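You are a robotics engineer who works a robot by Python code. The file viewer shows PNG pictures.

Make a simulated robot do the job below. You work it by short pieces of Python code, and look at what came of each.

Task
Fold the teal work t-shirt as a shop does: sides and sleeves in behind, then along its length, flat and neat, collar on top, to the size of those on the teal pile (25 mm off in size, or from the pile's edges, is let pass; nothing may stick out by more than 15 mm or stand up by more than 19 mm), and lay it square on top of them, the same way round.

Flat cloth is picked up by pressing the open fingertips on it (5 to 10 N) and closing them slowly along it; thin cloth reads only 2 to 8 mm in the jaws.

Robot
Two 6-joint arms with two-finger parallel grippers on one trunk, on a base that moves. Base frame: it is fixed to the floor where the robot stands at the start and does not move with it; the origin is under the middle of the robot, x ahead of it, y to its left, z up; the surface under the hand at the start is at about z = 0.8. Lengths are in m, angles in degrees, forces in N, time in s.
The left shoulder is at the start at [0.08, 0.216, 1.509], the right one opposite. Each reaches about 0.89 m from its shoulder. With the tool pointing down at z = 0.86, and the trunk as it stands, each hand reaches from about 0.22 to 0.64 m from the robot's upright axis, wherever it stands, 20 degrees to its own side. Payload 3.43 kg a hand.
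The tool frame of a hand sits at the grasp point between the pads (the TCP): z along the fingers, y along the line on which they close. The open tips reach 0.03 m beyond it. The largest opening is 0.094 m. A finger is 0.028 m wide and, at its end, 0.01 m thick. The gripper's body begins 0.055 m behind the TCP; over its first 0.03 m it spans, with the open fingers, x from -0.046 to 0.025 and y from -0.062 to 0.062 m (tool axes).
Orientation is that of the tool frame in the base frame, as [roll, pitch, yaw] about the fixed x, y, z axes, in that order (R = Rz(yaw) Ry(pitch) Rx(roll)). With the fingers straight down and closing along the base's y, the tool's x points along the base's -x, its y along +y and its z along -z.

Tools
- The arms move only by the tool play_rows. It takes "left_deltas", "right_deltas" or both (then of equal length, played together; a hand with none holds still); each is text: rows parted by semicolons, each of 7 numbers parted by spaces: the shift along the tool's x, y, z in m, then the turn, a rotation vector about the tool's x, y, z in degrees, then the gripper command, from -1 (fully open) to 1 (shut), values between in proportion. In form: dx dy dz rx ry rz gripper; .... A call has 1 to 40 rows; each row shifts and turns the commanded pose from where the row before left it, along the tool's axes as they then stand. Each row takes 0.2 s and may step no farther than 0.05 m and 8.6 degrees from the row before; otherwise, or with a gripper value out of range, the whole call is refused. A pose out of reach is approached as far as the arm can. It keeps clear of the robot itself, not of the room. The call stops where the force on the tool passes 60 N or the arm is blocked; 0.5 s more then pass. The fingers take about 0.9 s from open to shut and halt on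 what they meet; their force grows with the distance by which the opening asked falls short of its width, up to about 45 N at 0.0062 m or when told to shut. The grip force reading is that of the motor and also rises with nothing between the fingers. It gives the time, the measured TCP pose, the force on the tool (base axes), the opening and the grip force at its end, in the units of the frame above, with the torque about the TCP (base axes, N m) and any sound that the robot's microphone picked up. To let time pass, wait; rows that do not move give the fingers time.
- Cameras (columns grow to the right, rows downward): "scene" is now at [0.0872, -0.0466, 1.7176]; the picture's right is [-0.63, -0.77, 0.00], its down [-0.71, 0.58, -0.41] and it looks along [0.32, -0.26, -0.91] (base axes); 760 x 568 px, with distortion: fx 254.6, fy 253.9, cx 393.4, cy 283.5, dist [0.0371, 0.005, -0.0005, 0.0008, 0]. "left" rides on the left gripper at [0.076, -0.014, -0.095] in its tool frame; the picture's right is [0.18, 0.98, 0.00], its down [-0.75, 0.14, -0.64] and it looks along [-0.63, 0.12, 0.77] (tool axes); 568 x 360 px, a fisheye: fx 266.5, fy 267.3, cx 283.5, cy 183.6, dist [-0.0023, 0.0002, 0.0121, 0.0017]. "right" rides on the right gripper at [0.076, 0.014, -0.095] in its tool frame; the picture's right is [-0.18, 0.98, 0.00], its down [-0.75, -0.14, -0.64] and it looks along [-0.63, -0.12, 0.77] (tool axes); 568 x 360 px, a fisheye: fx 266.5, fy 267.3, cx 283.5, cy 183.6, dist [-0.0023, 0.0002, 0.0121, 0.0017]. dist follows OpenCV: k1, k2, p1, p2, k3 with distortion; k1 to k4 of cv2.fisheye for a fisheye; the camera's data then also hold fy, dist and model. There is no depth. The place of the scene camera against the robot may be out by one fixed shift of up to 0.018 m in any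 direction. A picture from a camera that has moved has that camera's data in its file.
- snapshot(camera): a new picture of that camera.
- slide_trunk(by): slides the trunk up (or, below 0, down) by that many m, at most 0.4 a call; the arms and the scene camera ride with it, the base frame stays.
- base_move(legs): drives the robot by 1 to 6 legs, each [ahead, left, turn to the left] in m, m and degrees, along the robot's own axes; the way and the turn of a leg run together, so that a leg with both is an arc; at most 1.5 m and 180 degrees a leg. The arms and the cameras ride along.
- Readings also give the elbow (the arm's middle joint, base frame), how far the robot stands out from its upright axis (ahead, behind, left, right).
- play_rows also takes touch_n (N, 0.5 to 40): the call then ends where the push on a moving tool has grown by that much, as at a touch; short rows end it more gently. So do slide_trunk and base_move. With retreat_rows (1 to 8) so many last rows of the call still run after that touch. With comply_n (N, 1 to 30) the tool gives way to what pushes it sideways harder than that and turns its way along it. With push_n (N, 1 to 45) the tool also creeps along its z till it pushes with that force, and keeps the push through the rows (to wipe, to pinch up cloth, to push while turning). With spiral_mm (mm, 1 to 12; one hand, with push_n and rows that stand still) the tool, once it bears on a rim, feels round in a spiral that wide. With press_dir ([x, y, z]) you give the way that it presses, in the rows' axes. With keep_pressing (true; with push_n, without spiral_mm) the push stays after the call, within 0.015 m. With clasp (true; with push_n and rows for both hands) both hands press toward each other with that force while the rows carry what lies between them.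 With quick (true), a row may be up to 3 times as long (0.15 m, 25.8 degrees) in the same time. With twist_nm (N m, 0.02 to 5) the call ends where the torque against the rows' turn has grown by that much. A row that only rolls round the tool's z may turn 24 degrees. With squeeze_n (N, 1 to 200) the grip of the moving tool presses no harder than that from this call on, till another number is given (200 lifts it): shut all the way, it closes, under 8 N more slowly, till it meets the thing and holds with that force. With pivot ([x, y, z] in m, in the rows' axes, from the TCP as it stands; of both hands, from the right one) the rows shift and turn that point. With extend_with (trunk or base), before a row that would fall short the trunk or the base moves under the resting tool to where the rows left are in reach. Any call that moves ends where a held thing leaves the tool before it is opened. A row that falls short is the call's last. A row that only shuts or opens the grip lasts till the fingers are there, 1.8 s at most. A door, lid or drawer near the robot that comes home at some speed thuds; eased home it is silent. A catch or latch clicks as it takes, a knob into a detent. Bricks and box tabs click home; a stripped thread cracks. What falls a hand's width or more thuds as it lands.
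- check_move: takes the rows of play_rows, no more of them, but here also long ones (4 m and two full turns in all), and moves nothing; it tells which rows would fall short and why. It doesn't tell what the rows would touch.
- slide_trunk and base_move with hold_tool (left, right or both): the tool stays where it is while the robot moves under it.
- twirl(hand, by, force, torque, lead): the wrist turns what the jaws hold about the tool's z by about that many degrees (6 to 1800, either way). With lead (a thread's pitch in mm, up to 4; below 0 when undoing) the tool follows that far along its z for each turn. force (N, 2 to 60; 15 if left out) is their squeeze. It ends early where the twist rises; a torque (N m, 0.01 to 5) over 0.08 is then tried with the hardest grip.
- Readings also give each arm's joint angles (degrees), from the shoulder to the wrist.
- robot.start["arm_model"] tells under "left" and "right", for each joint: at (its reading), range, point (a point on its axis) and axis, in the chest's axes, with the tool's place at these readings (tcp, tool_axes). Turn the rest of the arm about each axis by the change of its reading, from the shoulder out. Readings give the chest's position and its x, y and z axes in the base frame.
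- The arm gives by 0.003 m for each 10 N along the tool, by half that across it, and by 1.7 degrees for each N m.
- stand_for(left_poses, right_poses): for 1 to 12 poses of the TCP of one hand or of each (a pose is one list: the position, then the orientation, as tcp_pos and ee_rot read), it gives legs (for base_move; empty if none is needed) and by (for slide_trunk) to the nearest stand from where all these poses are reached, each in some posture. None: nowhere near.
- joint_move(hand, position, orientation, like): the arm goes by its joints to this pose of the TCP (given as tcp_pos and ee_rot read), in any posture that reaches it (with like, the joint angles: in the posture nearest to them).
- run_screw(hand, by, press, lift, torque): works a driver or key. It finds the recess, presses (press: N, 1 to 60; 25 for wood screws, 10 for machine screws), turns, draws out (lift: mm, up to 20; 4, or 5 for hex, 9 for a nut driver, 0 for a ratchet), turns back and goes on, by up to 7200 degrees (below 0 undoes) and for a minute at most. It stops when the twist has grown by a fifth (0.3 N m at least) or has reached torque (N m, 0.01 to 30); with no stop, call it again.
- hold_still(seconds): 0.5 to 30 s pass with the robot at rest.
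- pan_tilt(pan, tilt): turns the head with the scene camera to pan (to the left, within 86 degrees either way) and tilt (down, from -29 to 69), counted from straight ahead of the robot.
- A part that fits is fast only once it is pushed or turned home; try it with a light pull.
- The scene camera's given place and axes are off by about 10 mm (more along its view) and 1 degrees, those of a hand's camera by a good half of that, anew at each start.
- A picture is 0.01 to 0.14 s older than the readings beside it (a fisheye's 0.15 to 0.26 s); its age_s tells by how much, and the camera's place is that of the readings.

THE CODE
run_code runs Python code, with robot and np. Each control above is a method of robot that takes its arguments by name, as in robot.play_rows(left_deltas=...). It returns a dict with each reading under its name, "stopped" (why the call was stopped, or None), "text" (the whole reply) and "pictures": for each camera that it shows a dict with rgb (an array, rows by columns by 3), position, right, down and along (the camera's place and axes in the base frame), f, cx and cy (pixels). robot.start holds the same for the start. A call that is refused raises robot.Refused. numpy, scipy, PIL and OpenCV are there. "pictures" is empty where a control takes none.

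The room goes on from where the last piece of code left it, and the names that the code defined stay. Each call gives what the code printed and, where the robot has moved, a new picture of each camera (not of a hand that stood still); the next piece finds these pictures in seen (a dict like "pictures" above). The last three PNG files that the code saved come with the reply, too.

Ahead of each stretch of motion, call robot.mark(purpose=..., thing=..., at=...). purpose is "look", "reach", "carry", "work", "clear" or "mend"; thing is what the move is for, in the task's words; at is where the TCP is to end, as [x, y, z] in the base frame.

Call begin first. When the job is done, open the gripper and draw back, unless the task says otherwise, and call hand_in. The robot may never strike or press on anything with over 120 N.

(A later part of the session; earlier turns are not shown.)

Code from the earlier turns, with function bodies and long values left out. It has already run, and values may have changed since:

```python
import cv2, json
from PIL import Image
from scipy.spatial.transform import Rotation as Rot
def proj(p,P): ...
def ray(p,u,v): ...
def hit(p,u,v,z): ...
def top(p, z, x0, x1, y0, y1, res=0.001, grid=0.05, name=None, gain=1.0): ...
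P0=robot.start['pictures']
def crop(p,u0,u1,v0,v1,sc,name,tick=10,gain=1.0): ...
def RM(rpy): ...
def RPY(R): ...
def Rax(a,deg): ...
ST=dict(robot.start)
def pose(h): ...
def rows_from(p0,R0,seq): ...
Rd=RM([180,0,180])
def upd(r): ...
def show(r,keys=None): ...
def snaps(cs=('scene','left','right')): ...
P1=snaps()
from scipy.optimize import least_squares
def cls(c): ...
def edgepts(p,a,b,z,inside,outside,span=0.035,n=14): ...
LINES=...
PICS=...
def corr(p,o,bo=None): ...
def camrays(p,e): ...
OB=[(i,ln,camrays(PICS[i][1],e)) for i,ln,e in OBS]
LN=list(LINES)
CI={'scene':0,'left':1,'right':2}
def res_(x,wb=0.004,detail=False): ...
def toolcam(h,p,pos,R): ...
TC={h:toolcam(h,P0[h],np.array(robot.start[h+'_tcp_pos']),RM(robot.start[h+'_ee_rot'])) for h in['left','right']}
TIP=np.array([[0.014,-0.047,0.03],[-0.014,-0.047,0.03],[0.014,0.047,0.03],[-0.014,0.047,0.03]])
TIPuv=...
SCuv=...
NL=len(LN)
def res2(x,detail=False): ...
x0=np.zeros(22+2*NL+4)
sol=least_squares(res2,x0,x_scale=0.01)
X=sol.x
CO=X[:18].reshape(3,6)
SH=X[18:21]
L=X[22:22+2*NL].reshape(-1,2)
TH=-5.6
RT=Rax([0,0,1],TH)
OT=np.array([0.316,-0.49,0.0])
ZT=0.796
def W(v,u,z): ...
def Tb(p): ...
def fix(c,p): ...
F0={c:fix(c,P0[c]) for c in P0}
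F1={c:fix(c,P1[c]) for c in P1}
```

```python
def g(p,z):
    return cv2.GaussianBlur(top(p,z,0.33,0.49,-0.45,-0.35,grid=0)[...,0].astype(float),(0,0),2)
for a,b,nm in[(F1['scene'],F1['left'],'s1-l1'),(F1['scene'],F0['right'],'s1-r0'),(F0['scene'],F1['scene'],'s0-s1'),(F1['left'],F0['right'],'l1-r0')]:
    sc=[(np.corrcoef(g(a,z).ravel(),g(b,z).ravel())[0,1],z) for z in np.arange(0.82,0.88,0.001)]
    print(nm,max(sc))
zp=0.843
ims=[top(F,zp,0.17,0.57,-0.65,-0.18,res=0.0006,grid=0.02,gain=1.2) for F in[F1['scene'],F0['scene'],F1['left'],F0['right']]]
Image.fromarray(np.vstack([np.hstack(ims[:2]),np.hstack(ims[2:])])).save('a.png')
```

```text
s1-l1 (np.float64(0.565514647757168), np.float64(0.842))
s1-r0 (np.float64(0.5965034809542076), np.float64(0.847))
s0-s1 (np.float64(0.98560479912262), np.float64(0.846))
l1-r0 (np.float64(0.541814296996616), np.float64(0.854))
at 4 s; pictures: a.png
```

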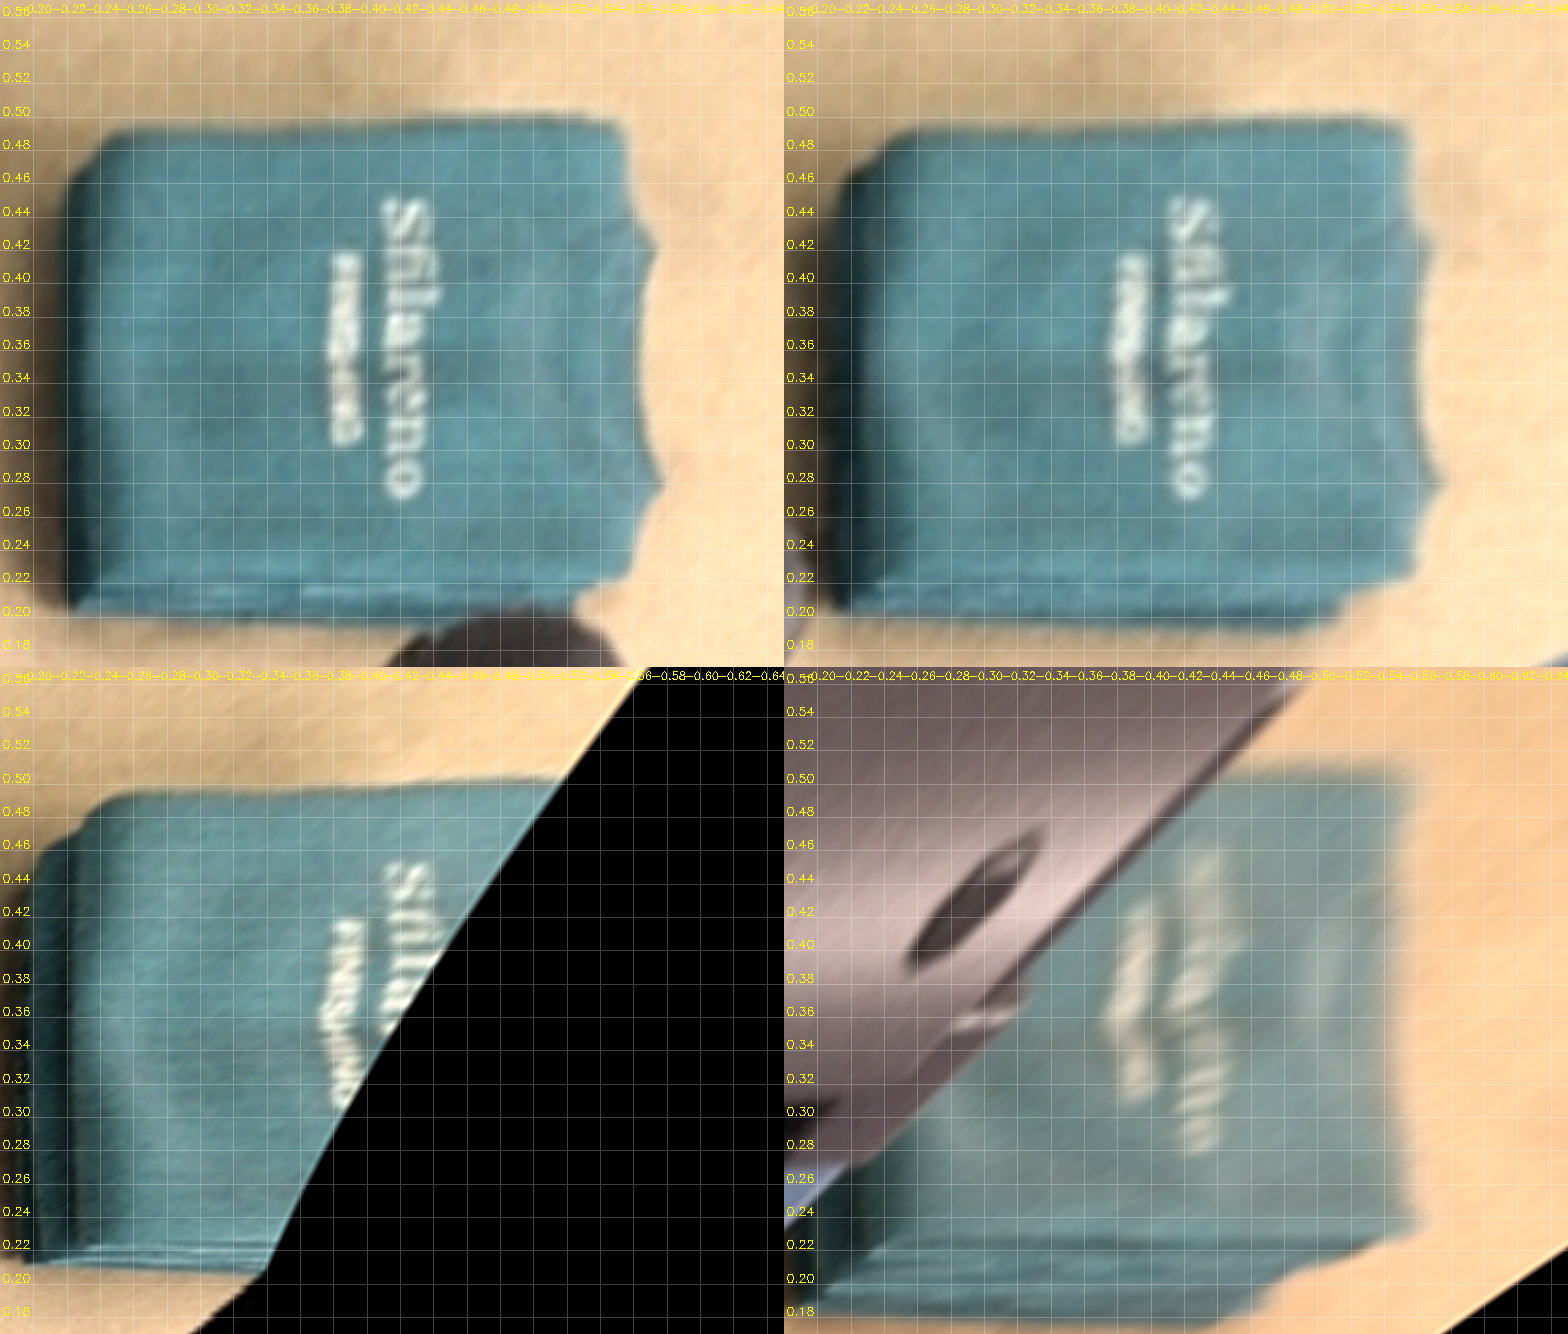

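```python
L1=0.3643;L2=0.3197;A1=5.85;A2=-6.64;LT=0.205
def ik(h,p,R,base,zs):
    # p,R in table frame; base=(v,u,heading in table frame); zs shoulder height
    Rb=Rax([0,0,1],base[2]); s=1 if h=='left' else -1
    pl=Rb.T@(np.asarray(p)-np.array([base[0],base[1],zs])); Rl=Rb.T@R
    S=np.array([0.0797,0.2156*s,0]); w=pl-LT*Rl[:,2]-S
    yaw=np.degrees(np.arctan2(w[1],w[0])); r=np.hypot(w[0],w[1]); d=np.hypot(r,w[2])
    dd=min(d,L1+L2-1e-6)
    al=np.degrees(np.arccos(np.clip((L1**2+dd**2-L2**2)/(2*L1*dd),-1,1))); be=np.degrees(np.arccos(np.clip((L2**2+dd**2-L1**2)/(2*L2*dd),-1,1)))
    ph=np.degrees(np.arctan2(r,-w[2])); q2=ph-al-A1; tot=ph+be-A2; q4=tot-q2
    Rf=Rax([0,0,1],yaw)@Rax([0,1,0],-tot)@Rd   # tool frame with wrist joints zero
    M=Rf.T@Rl
    sols=[]
    a,b,c=Rot.from_matrix(M).as_euler('ZYZ',degrees=True)
    wr=lambda x:(x+180)%360-180
    for q5,q6,q7 in[(a,b,c),(wr(a+180),-b,wr(c+180))]: sols.append((-q5,-q6,-q7))
    q5,q6,q7=min(sols,key=lambda t:abs(t[0]))
    e=S+Rax([0,0,1],yaw)@np.array([L1*np.sin(np.radians(ph-al)),0,-L1*np.cos(np.radians(ph-al))])
    toT=lambda x:Rb@x+np.array([base[0],base[1],zs])
    return dict(q=np.array([yaw*s,q2,q4,q5,q6,q7]),d=d,elbow=toT(e),wrist=toT(w+S),sh=toT(S))
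def baseT():
    c=Tb(ST['chest position']); ax=np.array(ST['chest axes'])[0]
    return (c[0],c[1],np.degrees(np.arctan2(ax[1],ax[0]))-TH),c[2]
def poseT(h):
    p,R=pose(h); return Tb(p),RT.T@R
b,zs=baseT();print(b,zs)
for h in['left','right']:
    k=ik(h,*poseT(h),b,zs);print(k['q'].round(1),ST[h+'_joint angles'],(OT+RT@k['elbow']).round(3),ST[h+'_elbow'])
def ori(yaw=0,fw=0,side=0):
    # fw>0: fingers point away from robot (+v); side>0: fingers point to +u
    return Rax([1,0,0],side)@Rax([0,1,0],-fw)@Rax([0,0,1],yaw)@Rd
def rep(h,p,R,b,zs):
    k=ik(h,p,R,b,zs);q=k['q']
    bad=('REACH ' if k['d']>0.682 else '')+('J6 ' if abs(q[4])>114 else '')+('J4 ' if q[2]>146 else '')+('J2 ' if q[1]<-65 else '')+('J1 ' if abs(q[0])>106 else '')+('J7' if abs(q[5])>170 else '')
    return '%s d=%.3f elb=%s %s'%(q.round(0),k['d'],k['elbow'].round(2),bad)
for zs in[1.508,1.42,1.36]:
    print('zs',zs)
    for v,z,fw in[(0.07,0.826,0),(-0.14,0.84,0),(-0.14,0.84,20),(0.04,0.98,0),(0.04,0.98,15),(0.215,0.835,0)]:
        print(' L',v,z,fw,rep('left',[v,0.42,z],ori(-90,fw),b,zs))
    print(' R',rep('right',[0.19,-0.085,0.826],ori(90),b,zs))
b2=(-0.195,0.178,0)
for zs in[1.30,1.26,1.22]:
    print('zs',zs)
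    for v,z,fw in[(0.52,0.826,0),(0.32,0.98,0),(0.32,0.98,35),(0.15,0.835,0),(0.15,0.835,25)]:
        print(' L',v,z,fw,rep('left',[v,0.42,z],ori(-90,fw),b2,zs))
```

```text
(np.float64(-0.362388174322606), np.float64(0.1778860902688249), np.float64(0.4304710220387511)) 1.5084
[ -24.6   26.3   88.9   -0.  -115.2   24.7] [-24.6, 26.3, 0.0, 88.9, 0.1, -115.2, 24.7] [ 0.24  -0.166  1.2  ] [0.24, -0.166, 1.2]
[  31.    -9.1  118.8    0.  -109.7   31. ] [31.0, -9.1, 0.0, 118.8, 0.0, -109.7, -31.0] [ 0.016 -0.487  1.145] [0.016, -0.487, 1.145]
zs 1.508
 L 0.07 0.826 0 [  4.   3.  72.   0. -75. -94.] d=0.595 elb=[-0.23  0.4   1.15] 
 L -0.14 0.84 0 [  10.  -29.  102.    0.  -73. -100.] d=0.486 elb=[-0.43  0.37  1.17] 
 L -0.14 0.84 20 [  19.  -38.  103.    9.  -47. -114.] d=0.482 elb=[-0.47  0.33  1.2 ] 
 L 0.04 0.98 0 [   4.   -5.  109.    0. -104.  -95.] d=0.458 elb=[-0.28  0.39  1.14] 
 L 0.04 0.98 15 [  5. -13. 115.   1. -87. -95.] d=0.428 elb=[-0.33  0.39  1.15] 
 L 0.215 0.835 0 [  3.  41.  13.   0. -54. -93.] d=0.685 elb=[-0.02  0.41  1.26] REACH 
 R [  6.  29.  34.   0. -63.  96.] d=0.672 elb=[-0.07 -0.06  1.21] 
zs 1.42
 L 0.07 0.826 0 [  4.  -0.  92.   0. -92. -94.] d=0.527 elb=[-0.25  0.4   1.06] 
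 L -0.14 0.84 0 [  10.  -33.  121.    0.  -87. -100.] d=0.403 elb=[-0.45  0.36  1.1 ] 
 L -0.14 0.84 20 [  19.  -44.  122.    8.  -60. -112.] d=0.395 elb=[-0.5   0.32  1.13] 
 L 0.04 0.98 0 [   4.   -1.  121.    0. -120.  -95.] d=0.401 elb=[-0.25  0.4   1.06] J6 
 L 0.04 0.98 15 [   5.  -10.  128.    1. -104.  -95.] d=0.364 elb=[-0.31  0.39  1.06] 
 L 0.215 0.835 0 [  3.  25.  59.   0. -84. -93.] d=0.628 elb=[-0.1   0.4   1.11] 
 R [  6.  20.  65.   0. -86.  96.] d=0.613 elb=[-0.12 -0.05  1.09] 
zs 1.36
 L 0.07 0.826 0 [   4.    0.  103.    0. -103.  -94.] d=0.484 elb=[-0.25  0.4   1.  ] 
 L -0.14 0.84 0 [  10.  -34.  132.    0.  -98. -100.] d=0.347 elb=[-0.45  0.36  1.04] 
 L -0.14 0.84 20 [  19.  -46.  134.    7.  -69. -111.] d=0.337 elb=[-0.51  0.32  1.08] 
 L 0.04 0.98 0 [   4.    4.  127.   -0. -132.  -95.] d=0.369 elb=[-0.22  0.4   1.  ] J6 
 L 0.04 0.98 15 [   5.   -4.  136.    2. -116.  -95.] d=0.328 elb=[-0.27  0.4   1.  ] J6 
 L 0.215 0.835 0 [  3.  24.  72.   0. -96. -93.] d=0.594 elb=[-0.1   0.4   1.04] 
 R [  6.  19.  78.  -0. -97.  96.] d=0.577 elb=[-0.13 -0.05  1.03] 
zs 1.3
 L 0.52 0.826 0 [  2.  61.  13.   0. -74. -92.] d=0.690 elb=[0.22 0.41 1.16] REACH 
 L 0.32 0.98 0 [   3.   25.  110.   -0. -135.  -93.] d=0.451 elb=[0.07 0.4  0.99] J6 
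 L 0.32 0.98 35 [   5.    6.  131.    3. -102.  -93.] d=0.353 elb=[-0.04  0.4   0.94] 
 L 0.15 0.835 0 [   6.  -12.  127.    0. -115.  -96.] d=0.372 elb=[-0.15  0.39  0.94] J6 
 L 0.15 0.835 25 [  8. -27. 135.   4. -83. -98.] d=0.333 elb=[-0.25  0.37  0.96] 
zs 1.26
 L 0.52 0.826 0 [  2.  56.  30.  -0. -86. -92.] d=0.676 elb=[0.21 0.41 1.09] 
 L 0.32 0.98 0 [   3.   29.  112.   -0. -141.  -93.] d=0.443 elb=[0.09 0.41 0.96] J6 
 L 0.32 0.98 35 [   5.   11.  134.    3. -110.  -93.] d=0.338 elb=[-0.01  0.4   0.91] 
 L 0.15 0.835 0 [   6.   -9.  132.    0. -123.  -96.] d=0.346 elb=[-0.13  0.39  0.9 ] J6 
 L 0.15 0.835 25 [  8. -25. 141.   4. -91. -98.] d=0.300 elb=[-0.24  0.38  0.92] 
zs 1.22
 L 0.52 0.826 0 [  2.  54.  41.  -0. -95. -92.] d=0.663 elb=[0.2  0.41 1.04] 
 L 0.32 0.98 0 [   3.   34.  113.   -0. -147.  -93.] d=0.438 elb=[0.12 0.41 0.94] J6 
 L 0.32 0.98 35 [   5.   17.  136.    3. -118.  -92.] d=0.327 elb=[0.02 0.41 0.88] J6 
 L 0.15 0.835 0 [   6.   -5.  137.   -0. -132.  -96.] d=0.322 elb=[-0.11  0.39  0.86] J6 
 L 0.15 0.835 25 [   8.  -22.  147.    4. -100.  -97.] d=0.269 elb=[-0.22  0.38  0.87] J4
at 4 s; pictures: none, as the robot has not moved
```

```python
def G(w): return float(np.clip(1-2*w/0.094,-1,1))
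def ease(n,a=0.25):
    t=(np.arange(n)+0.5)/n; vv=np.minimum(1,np.minimum(t,1-t)/a); vv=np.sin(vv*np.pi/2); s=np.cumsum(vv); return s/s[-1]
def slerp(R0,R1,s): return R0@Rot.from_rotvec(Rot.from_matrix(R0.T@R1).as_rotvec()*s).as_matrix()
def lin(p0,R0,g0,p1,R1,g1,n,a=0.25,bulge=None):
    p0=np.asarray(p0,float);p1=np.asarray(p1,float)
    return [(p0+(p1-p0)*s+(0 if bulge is None else np.asarray(bulge)*4*s*(1-s)),slerp(R0,R1,s),g0+(g1-g0)*s) for s in ease(n,a)]
def mk(seqs,start=None):
    kw={}
    for h,seq in seqs.items():
        p0,R0=poseT(h) if start is None else start[h]
        kw[h+'_deltas']=rows_from(p0,R0,seq)
    return kw
def lim(kw):
    for k,t in kw.items():
        a=np.array([[float(x) for x in r.split()] for r in t.split(';')])
        print(k,len(a),'max step %.3f m %.1f deg'%(np.linalg.norm(a[:,:3],axis=1).max(),np.linalg.norm(a[:,3:6],axis=1).max()))
def showT(r=None):
    if r is not None: print('stopped:',r.get('stopped'),' t=',r.get('clock'))
    for h in['left','right']:
        p,R=poseT(h); print(h,'T',p.round(4),'z-axis',R[:,2].round(3),'F',(RT.T@np.array(ST[h+'_ft_force'])).round(1),'w',ST[h+'_grip_width'],'gf',ST[h+'_grip_force'],'q',ST[h+'_joint angles'])
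    b,zs=baseT();print('base',np.round(b,3),zs)
def play(seqs,start=None,**k):
    r=upd(robot.play_rows(**mk(seqs,start),**k)); showT(r); return r
def mark(purpose,thing,pT): robot.mark(purpose=purpose,thing=thing,at=[round(float(x),4) for x in W(*pT)])
def look(cs=('scene','left','right')):
    S=snaps(cs); return {c:fix(c,S[c]) for c in S}
hL=[0.073,0.421,ZT+0.055];hR=[0.193,-0.086,ZT+0.055]
mark('reach','teal work t-shirt (near sleeve and hem corner)',hL)
r=upd(robot.slide_trunk(by=-0.085)); showT(r)
seqs={'left':lin(*poseT('left'),-1,hL,ori(-90),G(0.046),14,0.2),'right':lin(*poseT('right'),-1,hR,ori(90),G(0.046),14,0.2,bulge=[0,0,0.015])}
kw=mk(seqs);lim(kw);c=robot.check_move(**kw)['text'];print(c)
if 'short' not in c:
    r=play(seqs)
    F2=look()
    top(F2['scene'],ZT+0.003,-0.1,0.87,-0.7,0.7,name='a.png')
    a=top(F2['left'],ZT+0.003,-0.03,0.25,0.28,0.56,res=0.0004,grid=0.02);b_=top(F2['right'],ZT+0.003,0.06,0.34,-0.22,0.06,res=0.0004,grid=0.02)
    Image.fromarray(np.hstack([a[:700],b_[:700]])).save('b.png')
```

```text
stopped: None  t= 5.2
left T [0.1691 0.1907 1.0125] z-axis [ 0.    -0.002 -1.   ] F [-1.4 -0.3 -0.7] w 0.0941 gf 0.1 q [-24.6, 26.3, 0.0, 89.1, 0.1, -115.3, 24.7]
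right T [-0.0306 -0.1848  0.9279] z-axis [ 0. -0. -1.] F [-1.1  1.9 -0.2] w 0.0941 gf 0.0 q [31.0, -9.0, 0.0, 118.9, 0.0, -109.9, -31.1]
base [-0.362  0.178  0.436] 1.4233
left_deltas 14 max step 0.025 m 7.5 deg
right_deltas 14 max step 0.022 m 7.5 deg
every row is in reach
stopped: None  t= 9.2
left T [0.0725 0.4208 0.8514] z-axis [ 0.002  0.002 -1.   ] F [-1.6 -1.6  0.3] w 0.0474 gf 0.1 q [3.7, 0.1, 0.0, 95.8, -0.1, -95.7, -94.0]
right T [ 0.192  -0.0865  0.8499] z-axis [-0.    -0.003 -1.   ] F [ 0.8  0.8 -1. ] w 0.0469 gf 0.0 q [6.4, 19.9, 0.0, 69.5, -0.2, -89.4, -95.8]
base [-0.362  0.178  0.436] 1.4233
at 9 s; pictures: scene, right, left, a.png, b.png
```

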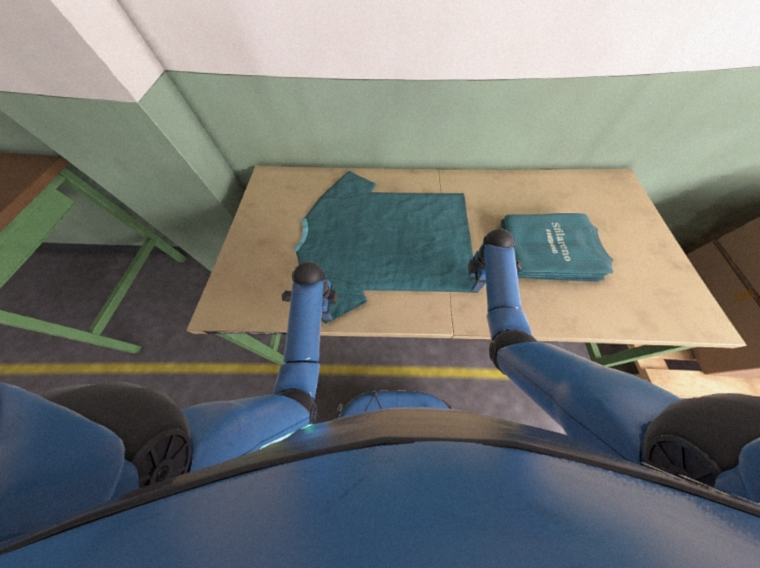

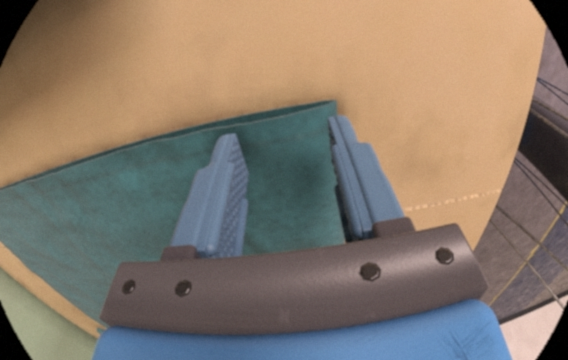

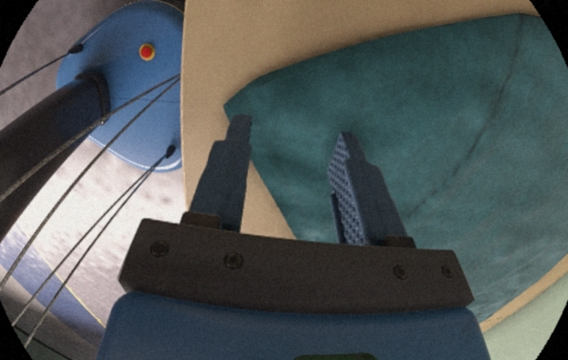

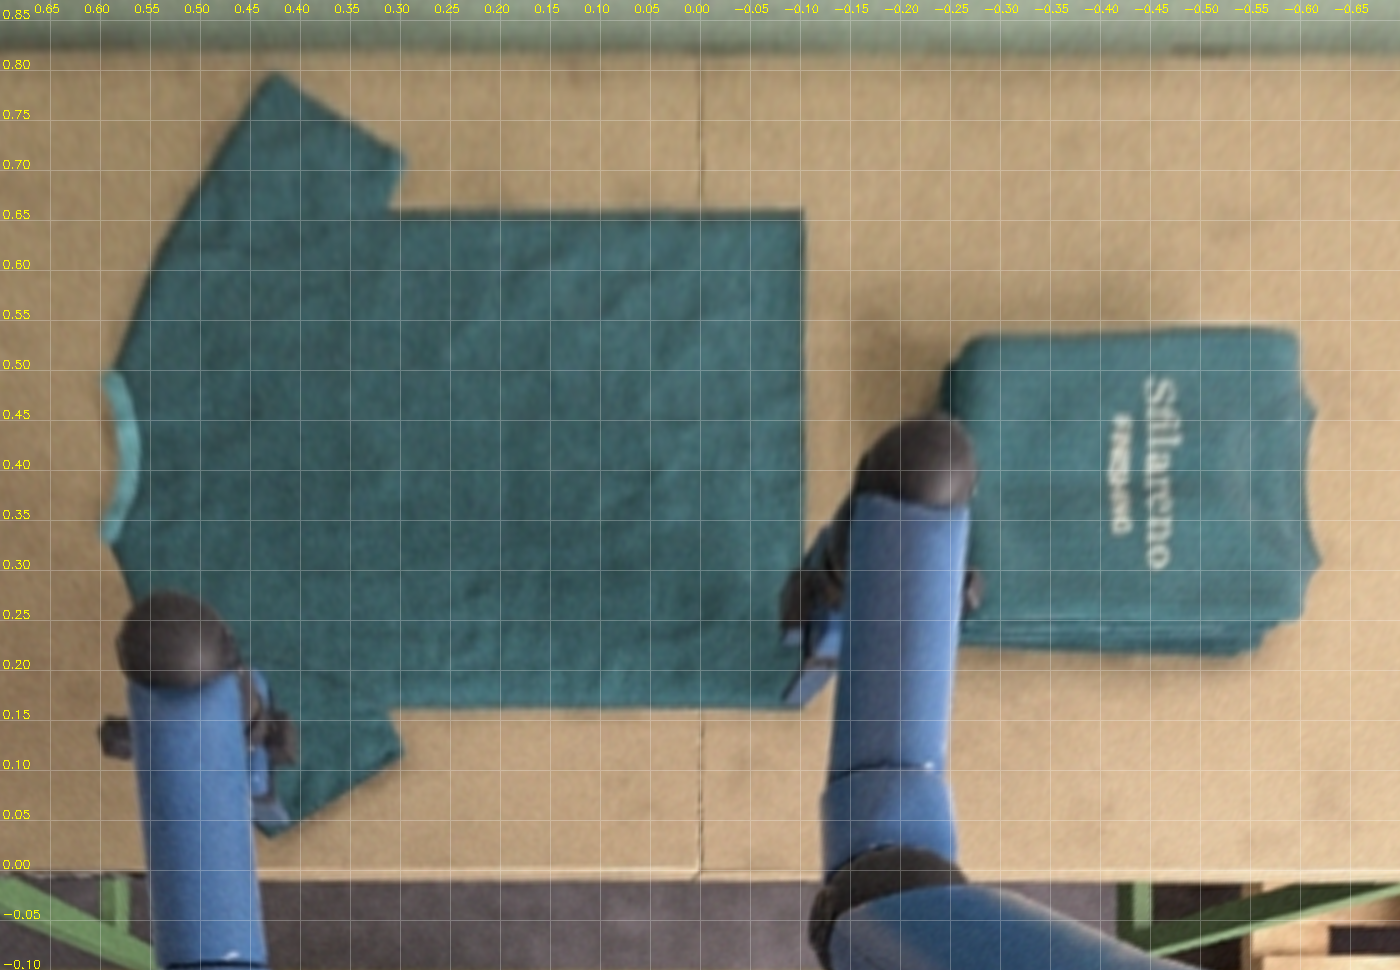

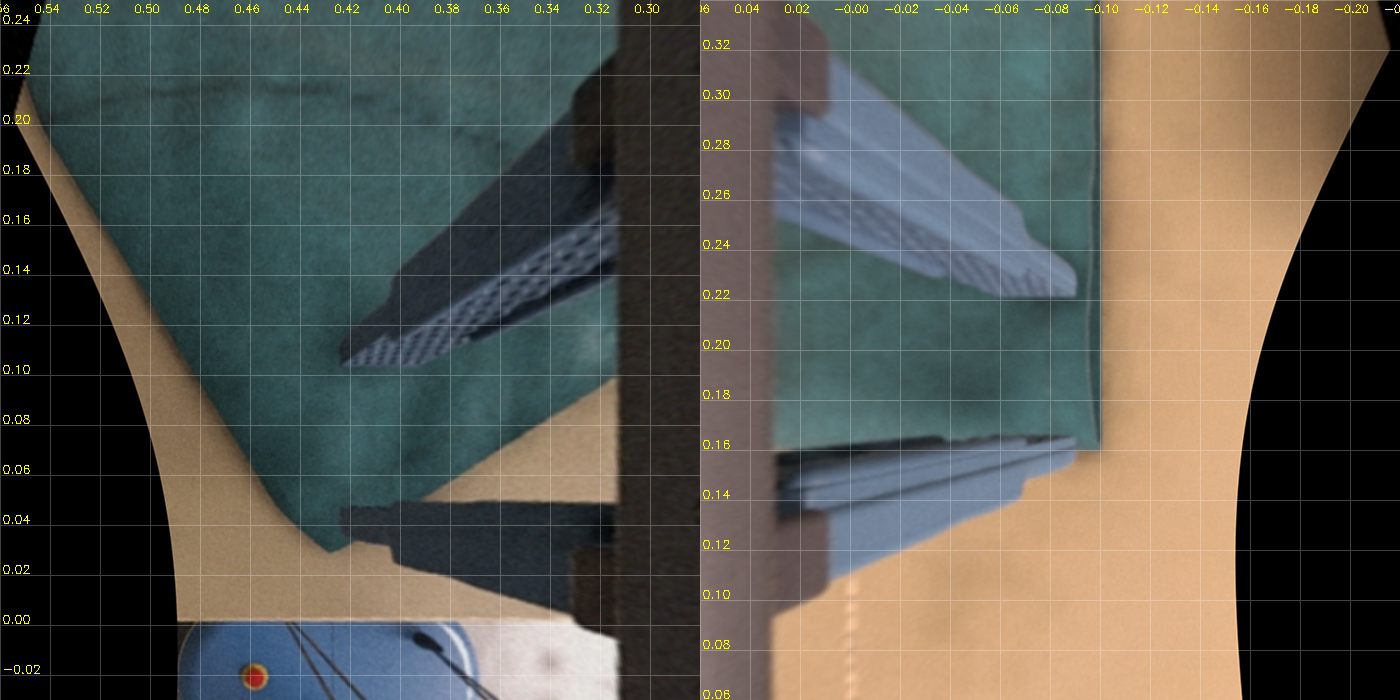

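```python
crop(F2['left'],0,220,0,360,4,'a.png',tick=20,gain=1.6)
crop(F2['right'],440,568,40,360,4,'b.png',tick=20,gain=1.8)
crop(F2['scene'],320,470,370,430,9,'c.png',tick=10,gain=1.5)
```

```text
at 9 s; pictures: a.png, b.png, c.png
```

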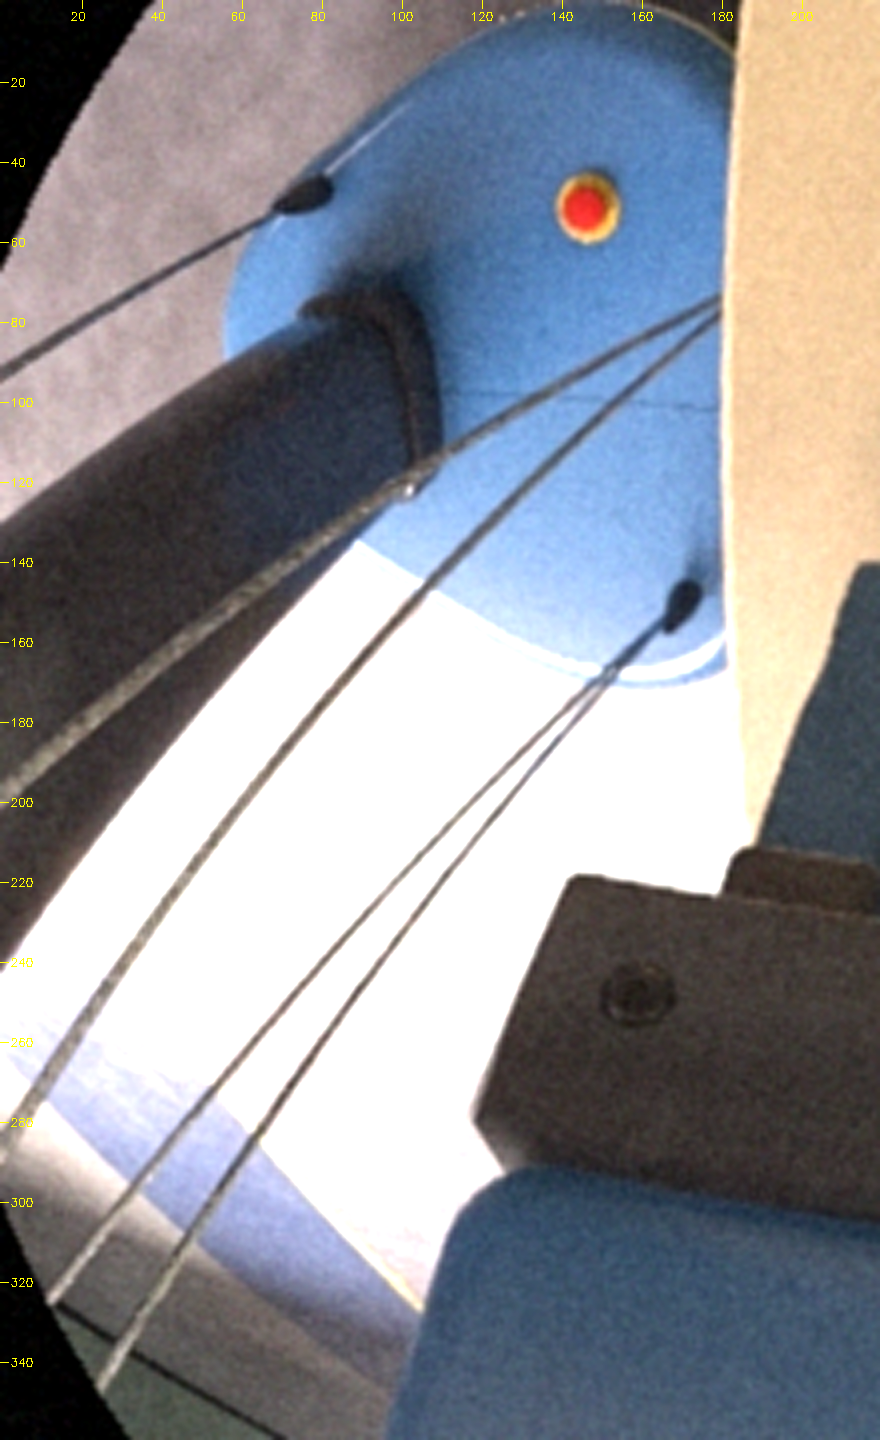

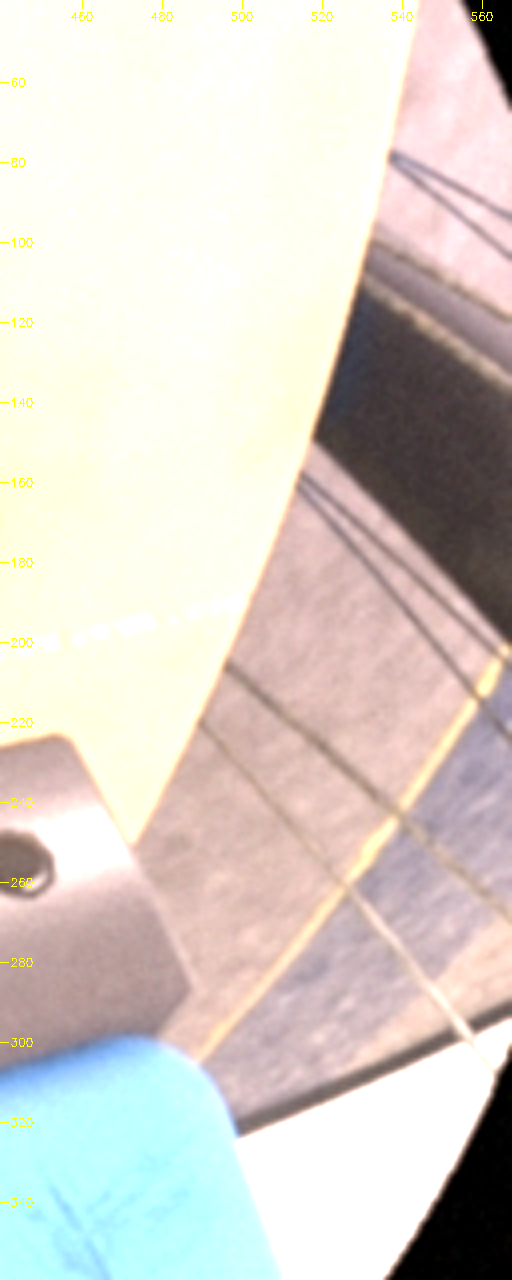

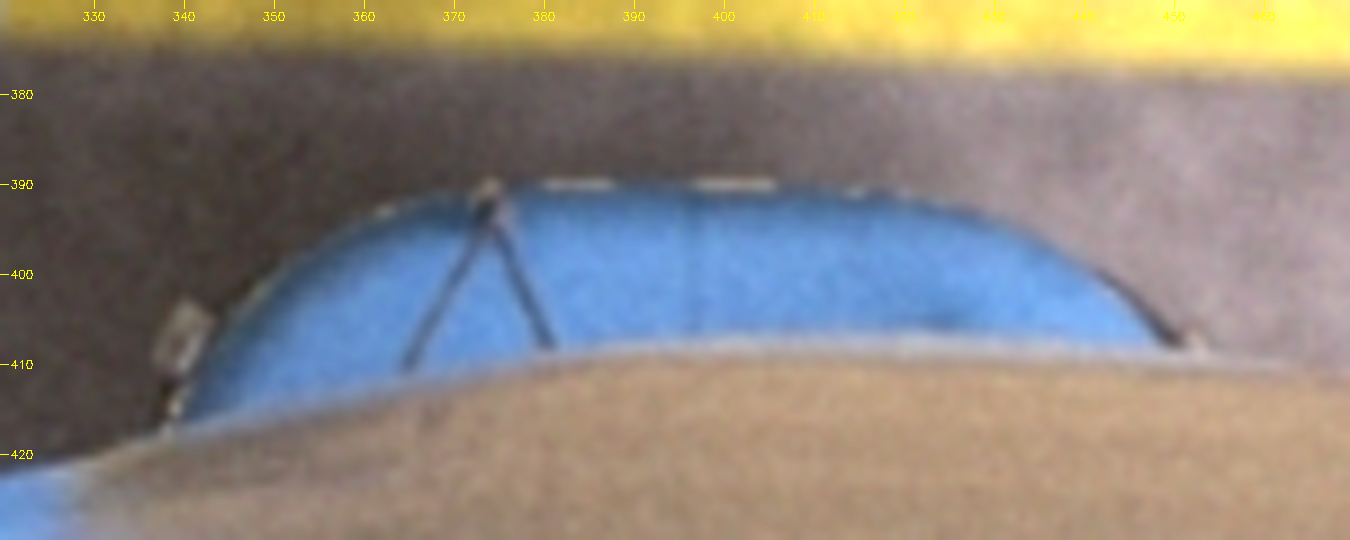

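```python
def plane(p,uvs):
    D=np.array([ray(p,*uv) for uv in uvs]); n=np.linalg.svd(D)[2][-1]; return n,n@p['position']
b,zs=baseT(); B=np.array([b[0],b[1],0])
for zz in[0.15,0.2,0.25]: print('anchor',zz,(hit(F2['scene'],374,392,zz)-B).round(3),(hit(F2['left'],170,150,zz)-B).round(3),(hit(F2['left'],77,48,zz)-B).round(3),'estop',(hit(F2['left'],146,51,zz)-B).round(3))
Lw={'L1':[(179,73.5),(102,119),(0,198)],'L2':[(179,78),(107,146),(0,290)],'L3':[(165,155),(52,271),(13,325)],'L4':[(165,156),(62,285),(25,346)]}
Ow={'S1':('scene',[(374,392),(365,410)]),'S2':('scene',[(374,392),(381,408)]),
'R1':('right',[(496,205),(540,244),(567,270)]),'R2':('right',[(490,220),(527,261),(563,308)]),'R3':('right',[(515,158),(565,203)]),'R4':('right',[(515,160),(567,225)])}
for a in Lw:
    n1,d1=plane(F2['left'],Lw[a])
    for o,(c,uv) in Ow.items():
        n2,d2=plane(F2[c],uv)
        print(a,o,[(np.linalg.solve(np.array([n1,n2,[0,0,1]]),[d1,d2,z])-B)[:2].round(3).tolist() for z in[0.2,0.77,1.2]])
```

```text
anchor 0.15 [0.238 0.121 0.15 ] [ 0.098 -0.255  0.15 ] [-0.263  0.128  0.15 ] estop [0.021 0.115 0.15 ]
anchor 0.2 [0.233 0.117 0.2  ] [ 0.118 -0.219  0.2  ] [-0.221  0.14   0.2  ] estop [0.046 0.128 0.2  ]
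anchor 0.25 [0.229 0.114 0.25 ] [ 0.137 -0.183  0.25 ] [-0.178  0.152  0.25 ] estop [0.07 0.14 0.25]
L1 S1 [[0.242, 0.113], [0.109, 0.113], [0.008, 0.113]]
L1 S2 [[0.424, 0.221], [-1.508, -0.843], [-2.966, -1.645]]
L1 R1 [[0.237, 0.111], [0.065, 0.087], [-0.064, 0.07]]
L1 R2 [[0.237, 0.11], [0.11, 0.114], [0.014, 0.116]]
L1 R3 [[0.083, 0.019], [-0.027, 0.033], [-0.11, 0.043]]
L1 R4 [[0.046, -0.003], [0.007, 0.053], [-0.022, 0.095]]
L2 S1 [[0.231, 0.118], [0.169, 0.084], [0.122, 0.058]]
L2 S2 [[0.226, 0.113], [0.126, 0.044], [0.05, -0.008]]
L2 R1 [[0.229, 0.117], [0.123, 0.042], [0.043, -0.015]]
L2 R2 [[0.23, 0.117], [0.155, 0.071], [0.098, 0.036]]
L2 R3 [[0.107, 0.004], [0.057, -0.02], [0.019, -0.037]]
L2 R4 [[0.076, -0.025], [0.078, -0.0], [0.08, 0.019]]
L3 S1 [[0.371, 0.051], [0.22, 0.059], [0.106, 0.065]]
L3 S2 [[0.643, 0.34], [0.289, 0.133], [0.022, -0.024]]
L3 R1 [[0.346, 0.024], [0.169, 0.005], [0.036, -0.009]]
L3 R2 [[0.337, 0.014], [0.195, 0.032], [0.088, 0.046]]
L3 R3 [[0.246, -0.082], [0.113, -0.054], [0.013, -0.034]]
L3 R4 [[0.207, -0.123], [0.129, -0.038], [0.07, 0.027]]
L4 S1 [[0.348, 0.062], [0.232, 0.053], [0.145, 0.046]]
L4 S2 [[0.519, 0.273], [0.303, 0.14], [0.14, 0.04]]
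L4 R1 [[0.328, 0.038], [0.183, -0.006], [0.074, -0.04]]
L4 R2 [[0.321, 0.03], [0.206, 0.021], [0.119, 0.015]]
L4 R3 [[0.235, -0.075], [0.134, -0.067], [0.057, -0.061]]
L4 R4 [[0.2, -0.118], [0.147, -0.051], [0.106, -0.001]]
at 9 s; pictures: none, as the robot has not moved
```

```python
g0=G(0.046)
mark('reach','teal work t-shirt (near sleeve and hem corner)',[0.073,0.422,ZT+0.032])
seqs={'left':lin(*poseT('left'),g0,[0.073,0.422,ZT+0.040],ori(-90),g0,2,0.5),'right':lin(*poseT('right'),g0,[0.192,-0.084,ZT+0.040],ori(90),g0,2,0.5)}
r=play(seqs)
still=lambda n,g:'; '.join(['0 0 0 0 0 0 %.3f'%g]*n)
r=upd(robot.play_rows(left_deltas=still(5,g0),right_deltas=still(5,g0),push_n=7)); print(r['text']); showT(r)
```

```text
stopped: None  t= 10.0
left T [0.0732 0.4218 0.8356] z-axis [ 0.002  0.002 -1.   ] F [-0.6 -0.9  1. ] w 0.0474 gf 0.1 q [3.9, 0.3, 0.0, 92.7, -0.1, -92.9, -94.2]
right T [ 0.192  -0.084   0.8365] z-axis [-0.002  0.005 -1.   ] F [0.1 0.8 0.1] w 0.0469 gf 0.1 q [6.3, 20.3, 0.0, 66.5, 0.3, -86.9, -95.7]
base [-0.362  0.178  0.436] 1.4233
clock: 11.4
left_tcp_pos: [0.4298, -0.0772, 0.8324]
left_ee_rot: [179.9, 0.0, 84.5]
left_ft_force: [-1.6, -1.3, 7.7]
left_mean force: [-1.59, -0.88, 4.42]
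left_ft_torque: [0.02, -0.05, 0.15]
left_grip_width: 0.0444
left_grip_force: 0.7
left_joint angles: [3.9, 0.5, 0.0, 91.8, 0.0, -92.2, -94.2]
left_elbow: [0.112, -0.07, 1.062]
right_tcp_pos: [0.4997, -0.5924, 0.8324]
right_ee_rot: [-179.7, 0.1, -95.2]
right_ft_force: [-0.1, 0.9, 6.9]
right_mean force: [0.14, 0.74, 4.26]
right_ft_torque: [-0.3, -0.01, 0.06]
right_grip_width: 0.046
right_grip_force: 0.0
right_joint angles: [6.2, 20.6, 0.0, 65.1, 0.1, -85.5, -96.2]
right_elbow: [0.192, -0.531, 1.097]
left joints allow a turn about the tool's z of: [70.0, -260.0]
right joints allow a turn about the tool's z of: [260.0, -70.0]
trunk travel left (down, up): [-0.755, 0.085]
robot x, y, heading: [-0.0278, -0.2737, -5.2]
stands out: [0.6, 0.35, 0.35, 0.37]
chest position: [-0.029, -0.2767, 1.4234]
chest axes: [[0.9959, -0.09, 0.0011], [0.09, 0.9959, -0.0001], [-0.0011, 0.0002, 1.0]]
head pan, tilt: [0.0, 62.0]
stopped: None  t= 11.4
left T [0.073  0.4219 0.8324] z-axis [ 0.002  0.    -1.   ] F [-1.5 -1.4  7.7] w 0.0444 gf 0.7 q [3.9, 0.5, 0.0, 91.8, 0.0, -92.2, -94.2]
right T [ 0.1928 -0.084   0.8324] z-axis [ 0.005  0.002 -1.   ] F [-0.2  0.9  6.9] w 0.046 gf 0.0 q [6.2, 20.6, 0.0, 65.1, 0.1, -85.5, -96.2]
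base [-0.364  0.179  0.436] 1.4234
at 11 s; pictures: scene, right, left
```

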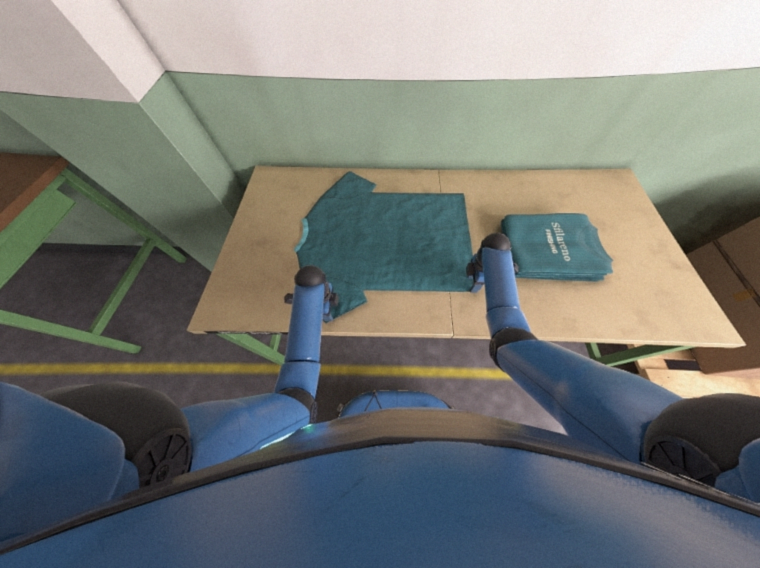

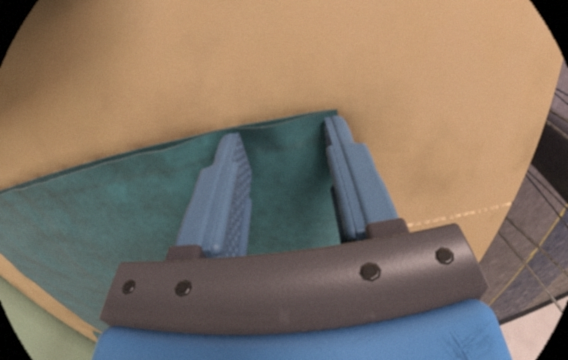

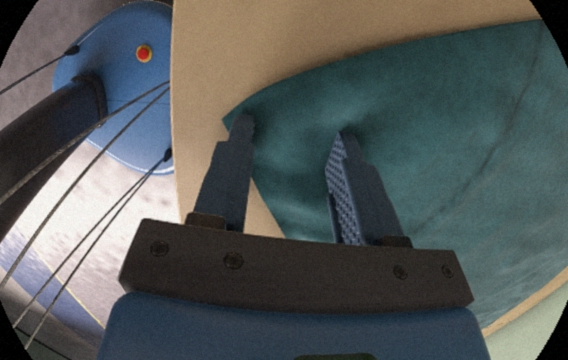

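```python
mark('work','teal work t-shirt (pinch near side)',[0.073,0.422,0.8324])
gs=[G(w) for w in[0.040,0.034,0.028,0.022,0.016,0.009]]+[1,1,1]
t='; '.join('0 0 0 0 0 0 %.3f'%x for x in gs)
r=upd(robot.play_rows(left_deltas=t,right_deltas=t,push_n=7)); showT(r)
F3=look()
Image.fromarray(np.hstack([crop(F3['left'],180,400,50,240,4,None,tick=20,gain=1.7),crop(F3['right'],170,390,50,240,4,None,tick=20,gain=1.3)])).save('a.png')
```

```text
stopped: None  t= 15.9
left T [0.0735 0.4219 0.8325] z-axis [ 0.005  0.005 -1.   ] F [ 0.  -0.4  4.9] w 0.0035 gf 45.1 q [3.8, 0.4, 0.0, 91.9, -0.2, -92.1, -94.3]
right T [ 0.1927 -0.0842  0.8326] z-axis [ 0.005  0.    -1.   ] F [0.2 1.8 6. ] w 0.0039 gf 44.8 q [6.2, 20.5, 0.0, 65.3, 0.0, -85.6, -96.0]
base [-0.364  0.179  0.442] 1.4234
at 16 s; pictures: scene, right, left, a.png
```

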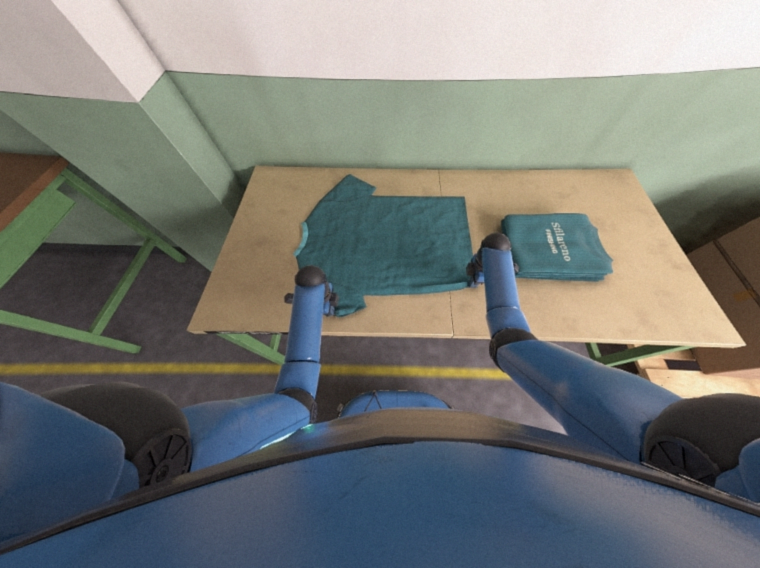

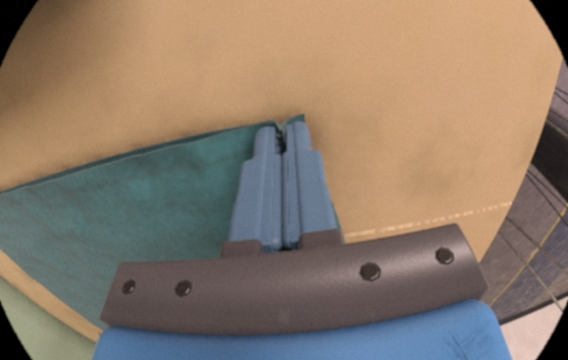

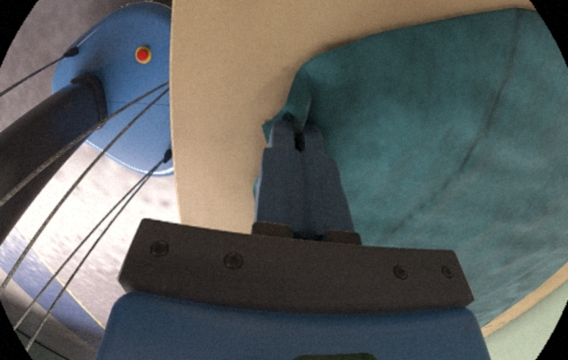

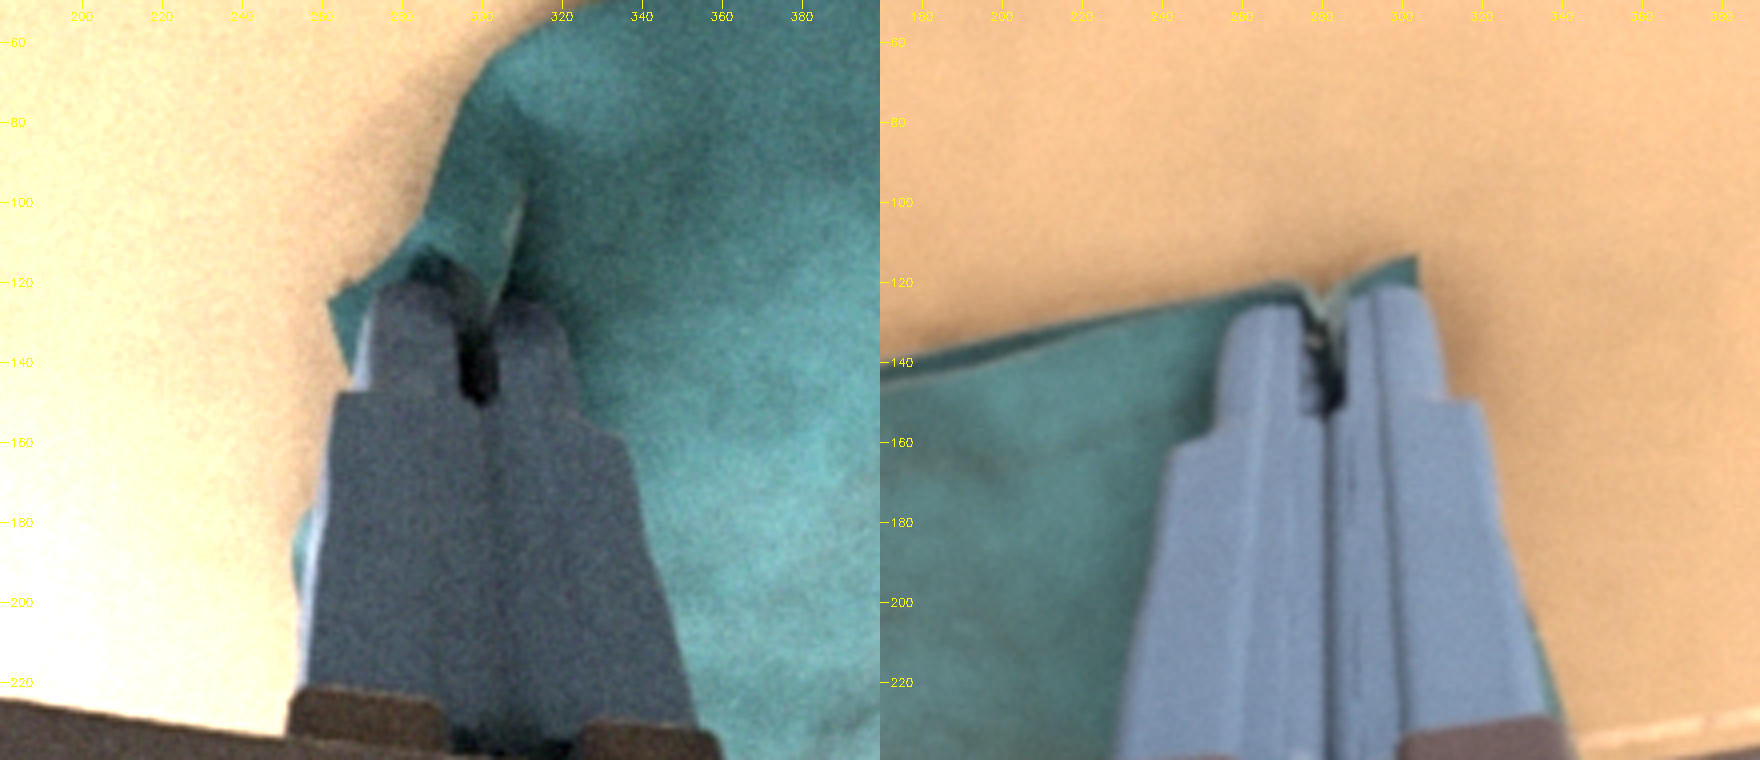

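```python
def res3(x): return np.r_[res2(x),(x[21]-0.7995)/0.0005]
sol=least_squares(res3,X,x_scale=0.01);X=sol.x;CO=X[:18].reshape(3,6);SH=X[18:21];ZT=0.80
print(sol.cost,'\n',(CO[:,:3]*1000).round(1),'\n',np.degrees(CO[:,3:]).round(2),SH.round(4),X[21])
def tip(h): p,R=poseT(h); return p+0.03*R[:,2]
def tcp(tp,R): return np.asarray(tp,float)-0.03*R[:,2]
n=11;seqs={}
for h,yaw,fw,uu in[('left',-90,15,0.422),('right',90,15,-0.084)]:
    t0=tip(h);seq=[]
    for i,s in enumerate(ease(n,0.3)):
        lift=0.012*min(1,(i+1)/2)
        R=ori(yaw,fw*s); seq.append((tcp([t0[0]-0.21*s,uu,t0[2]+lift],R),R,1))
    seqs[h]=seq
mark('work','teal work t-shirt (draw it into reach)',seqs['left'][-1][0])
kw=mk(seqs);lim(kw);c=robot.check_move(**kw)['text'];print(c)
if 'short' not in c:
    r=play(seqs)
    F4=look()
    top(F4['scene'],ZT+0.004,-0.22,0.7,-0.4,0.7,name='a.png')
```

```text
37.43539538926714 
 [[-5.   1.   2.6]
 [-6.4 -0.1 -1.3]
 [-1.7 -0.3  4.5]] 
 [[-0.1  -0.49 -0.66]
 [-0.19  0.43  0.13]
 [ 0.3   0.33  0.21]] [ 0.0022  0.006  -0.006 ] 0.79860825655566
left_deltas 11 max step 0.025 m 1.7 deg
right_deltas 11 max step 0.025 m 1.7 deg
left hand would fall short: row 10, 11 (row 10: the arm would meet the robot's body; short by 0.013 m and 1.0 degrees; no clear posture reaches the last pose from here; it does with the base 0.1 m ahead and 0.0 to the left; it does with the tool turned by [1.0, 15.0, 0.0] degrees about the base axes; with extend_with the robot looks for a place from which the rows are in reach)
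at 16 s; pictures: scene
```

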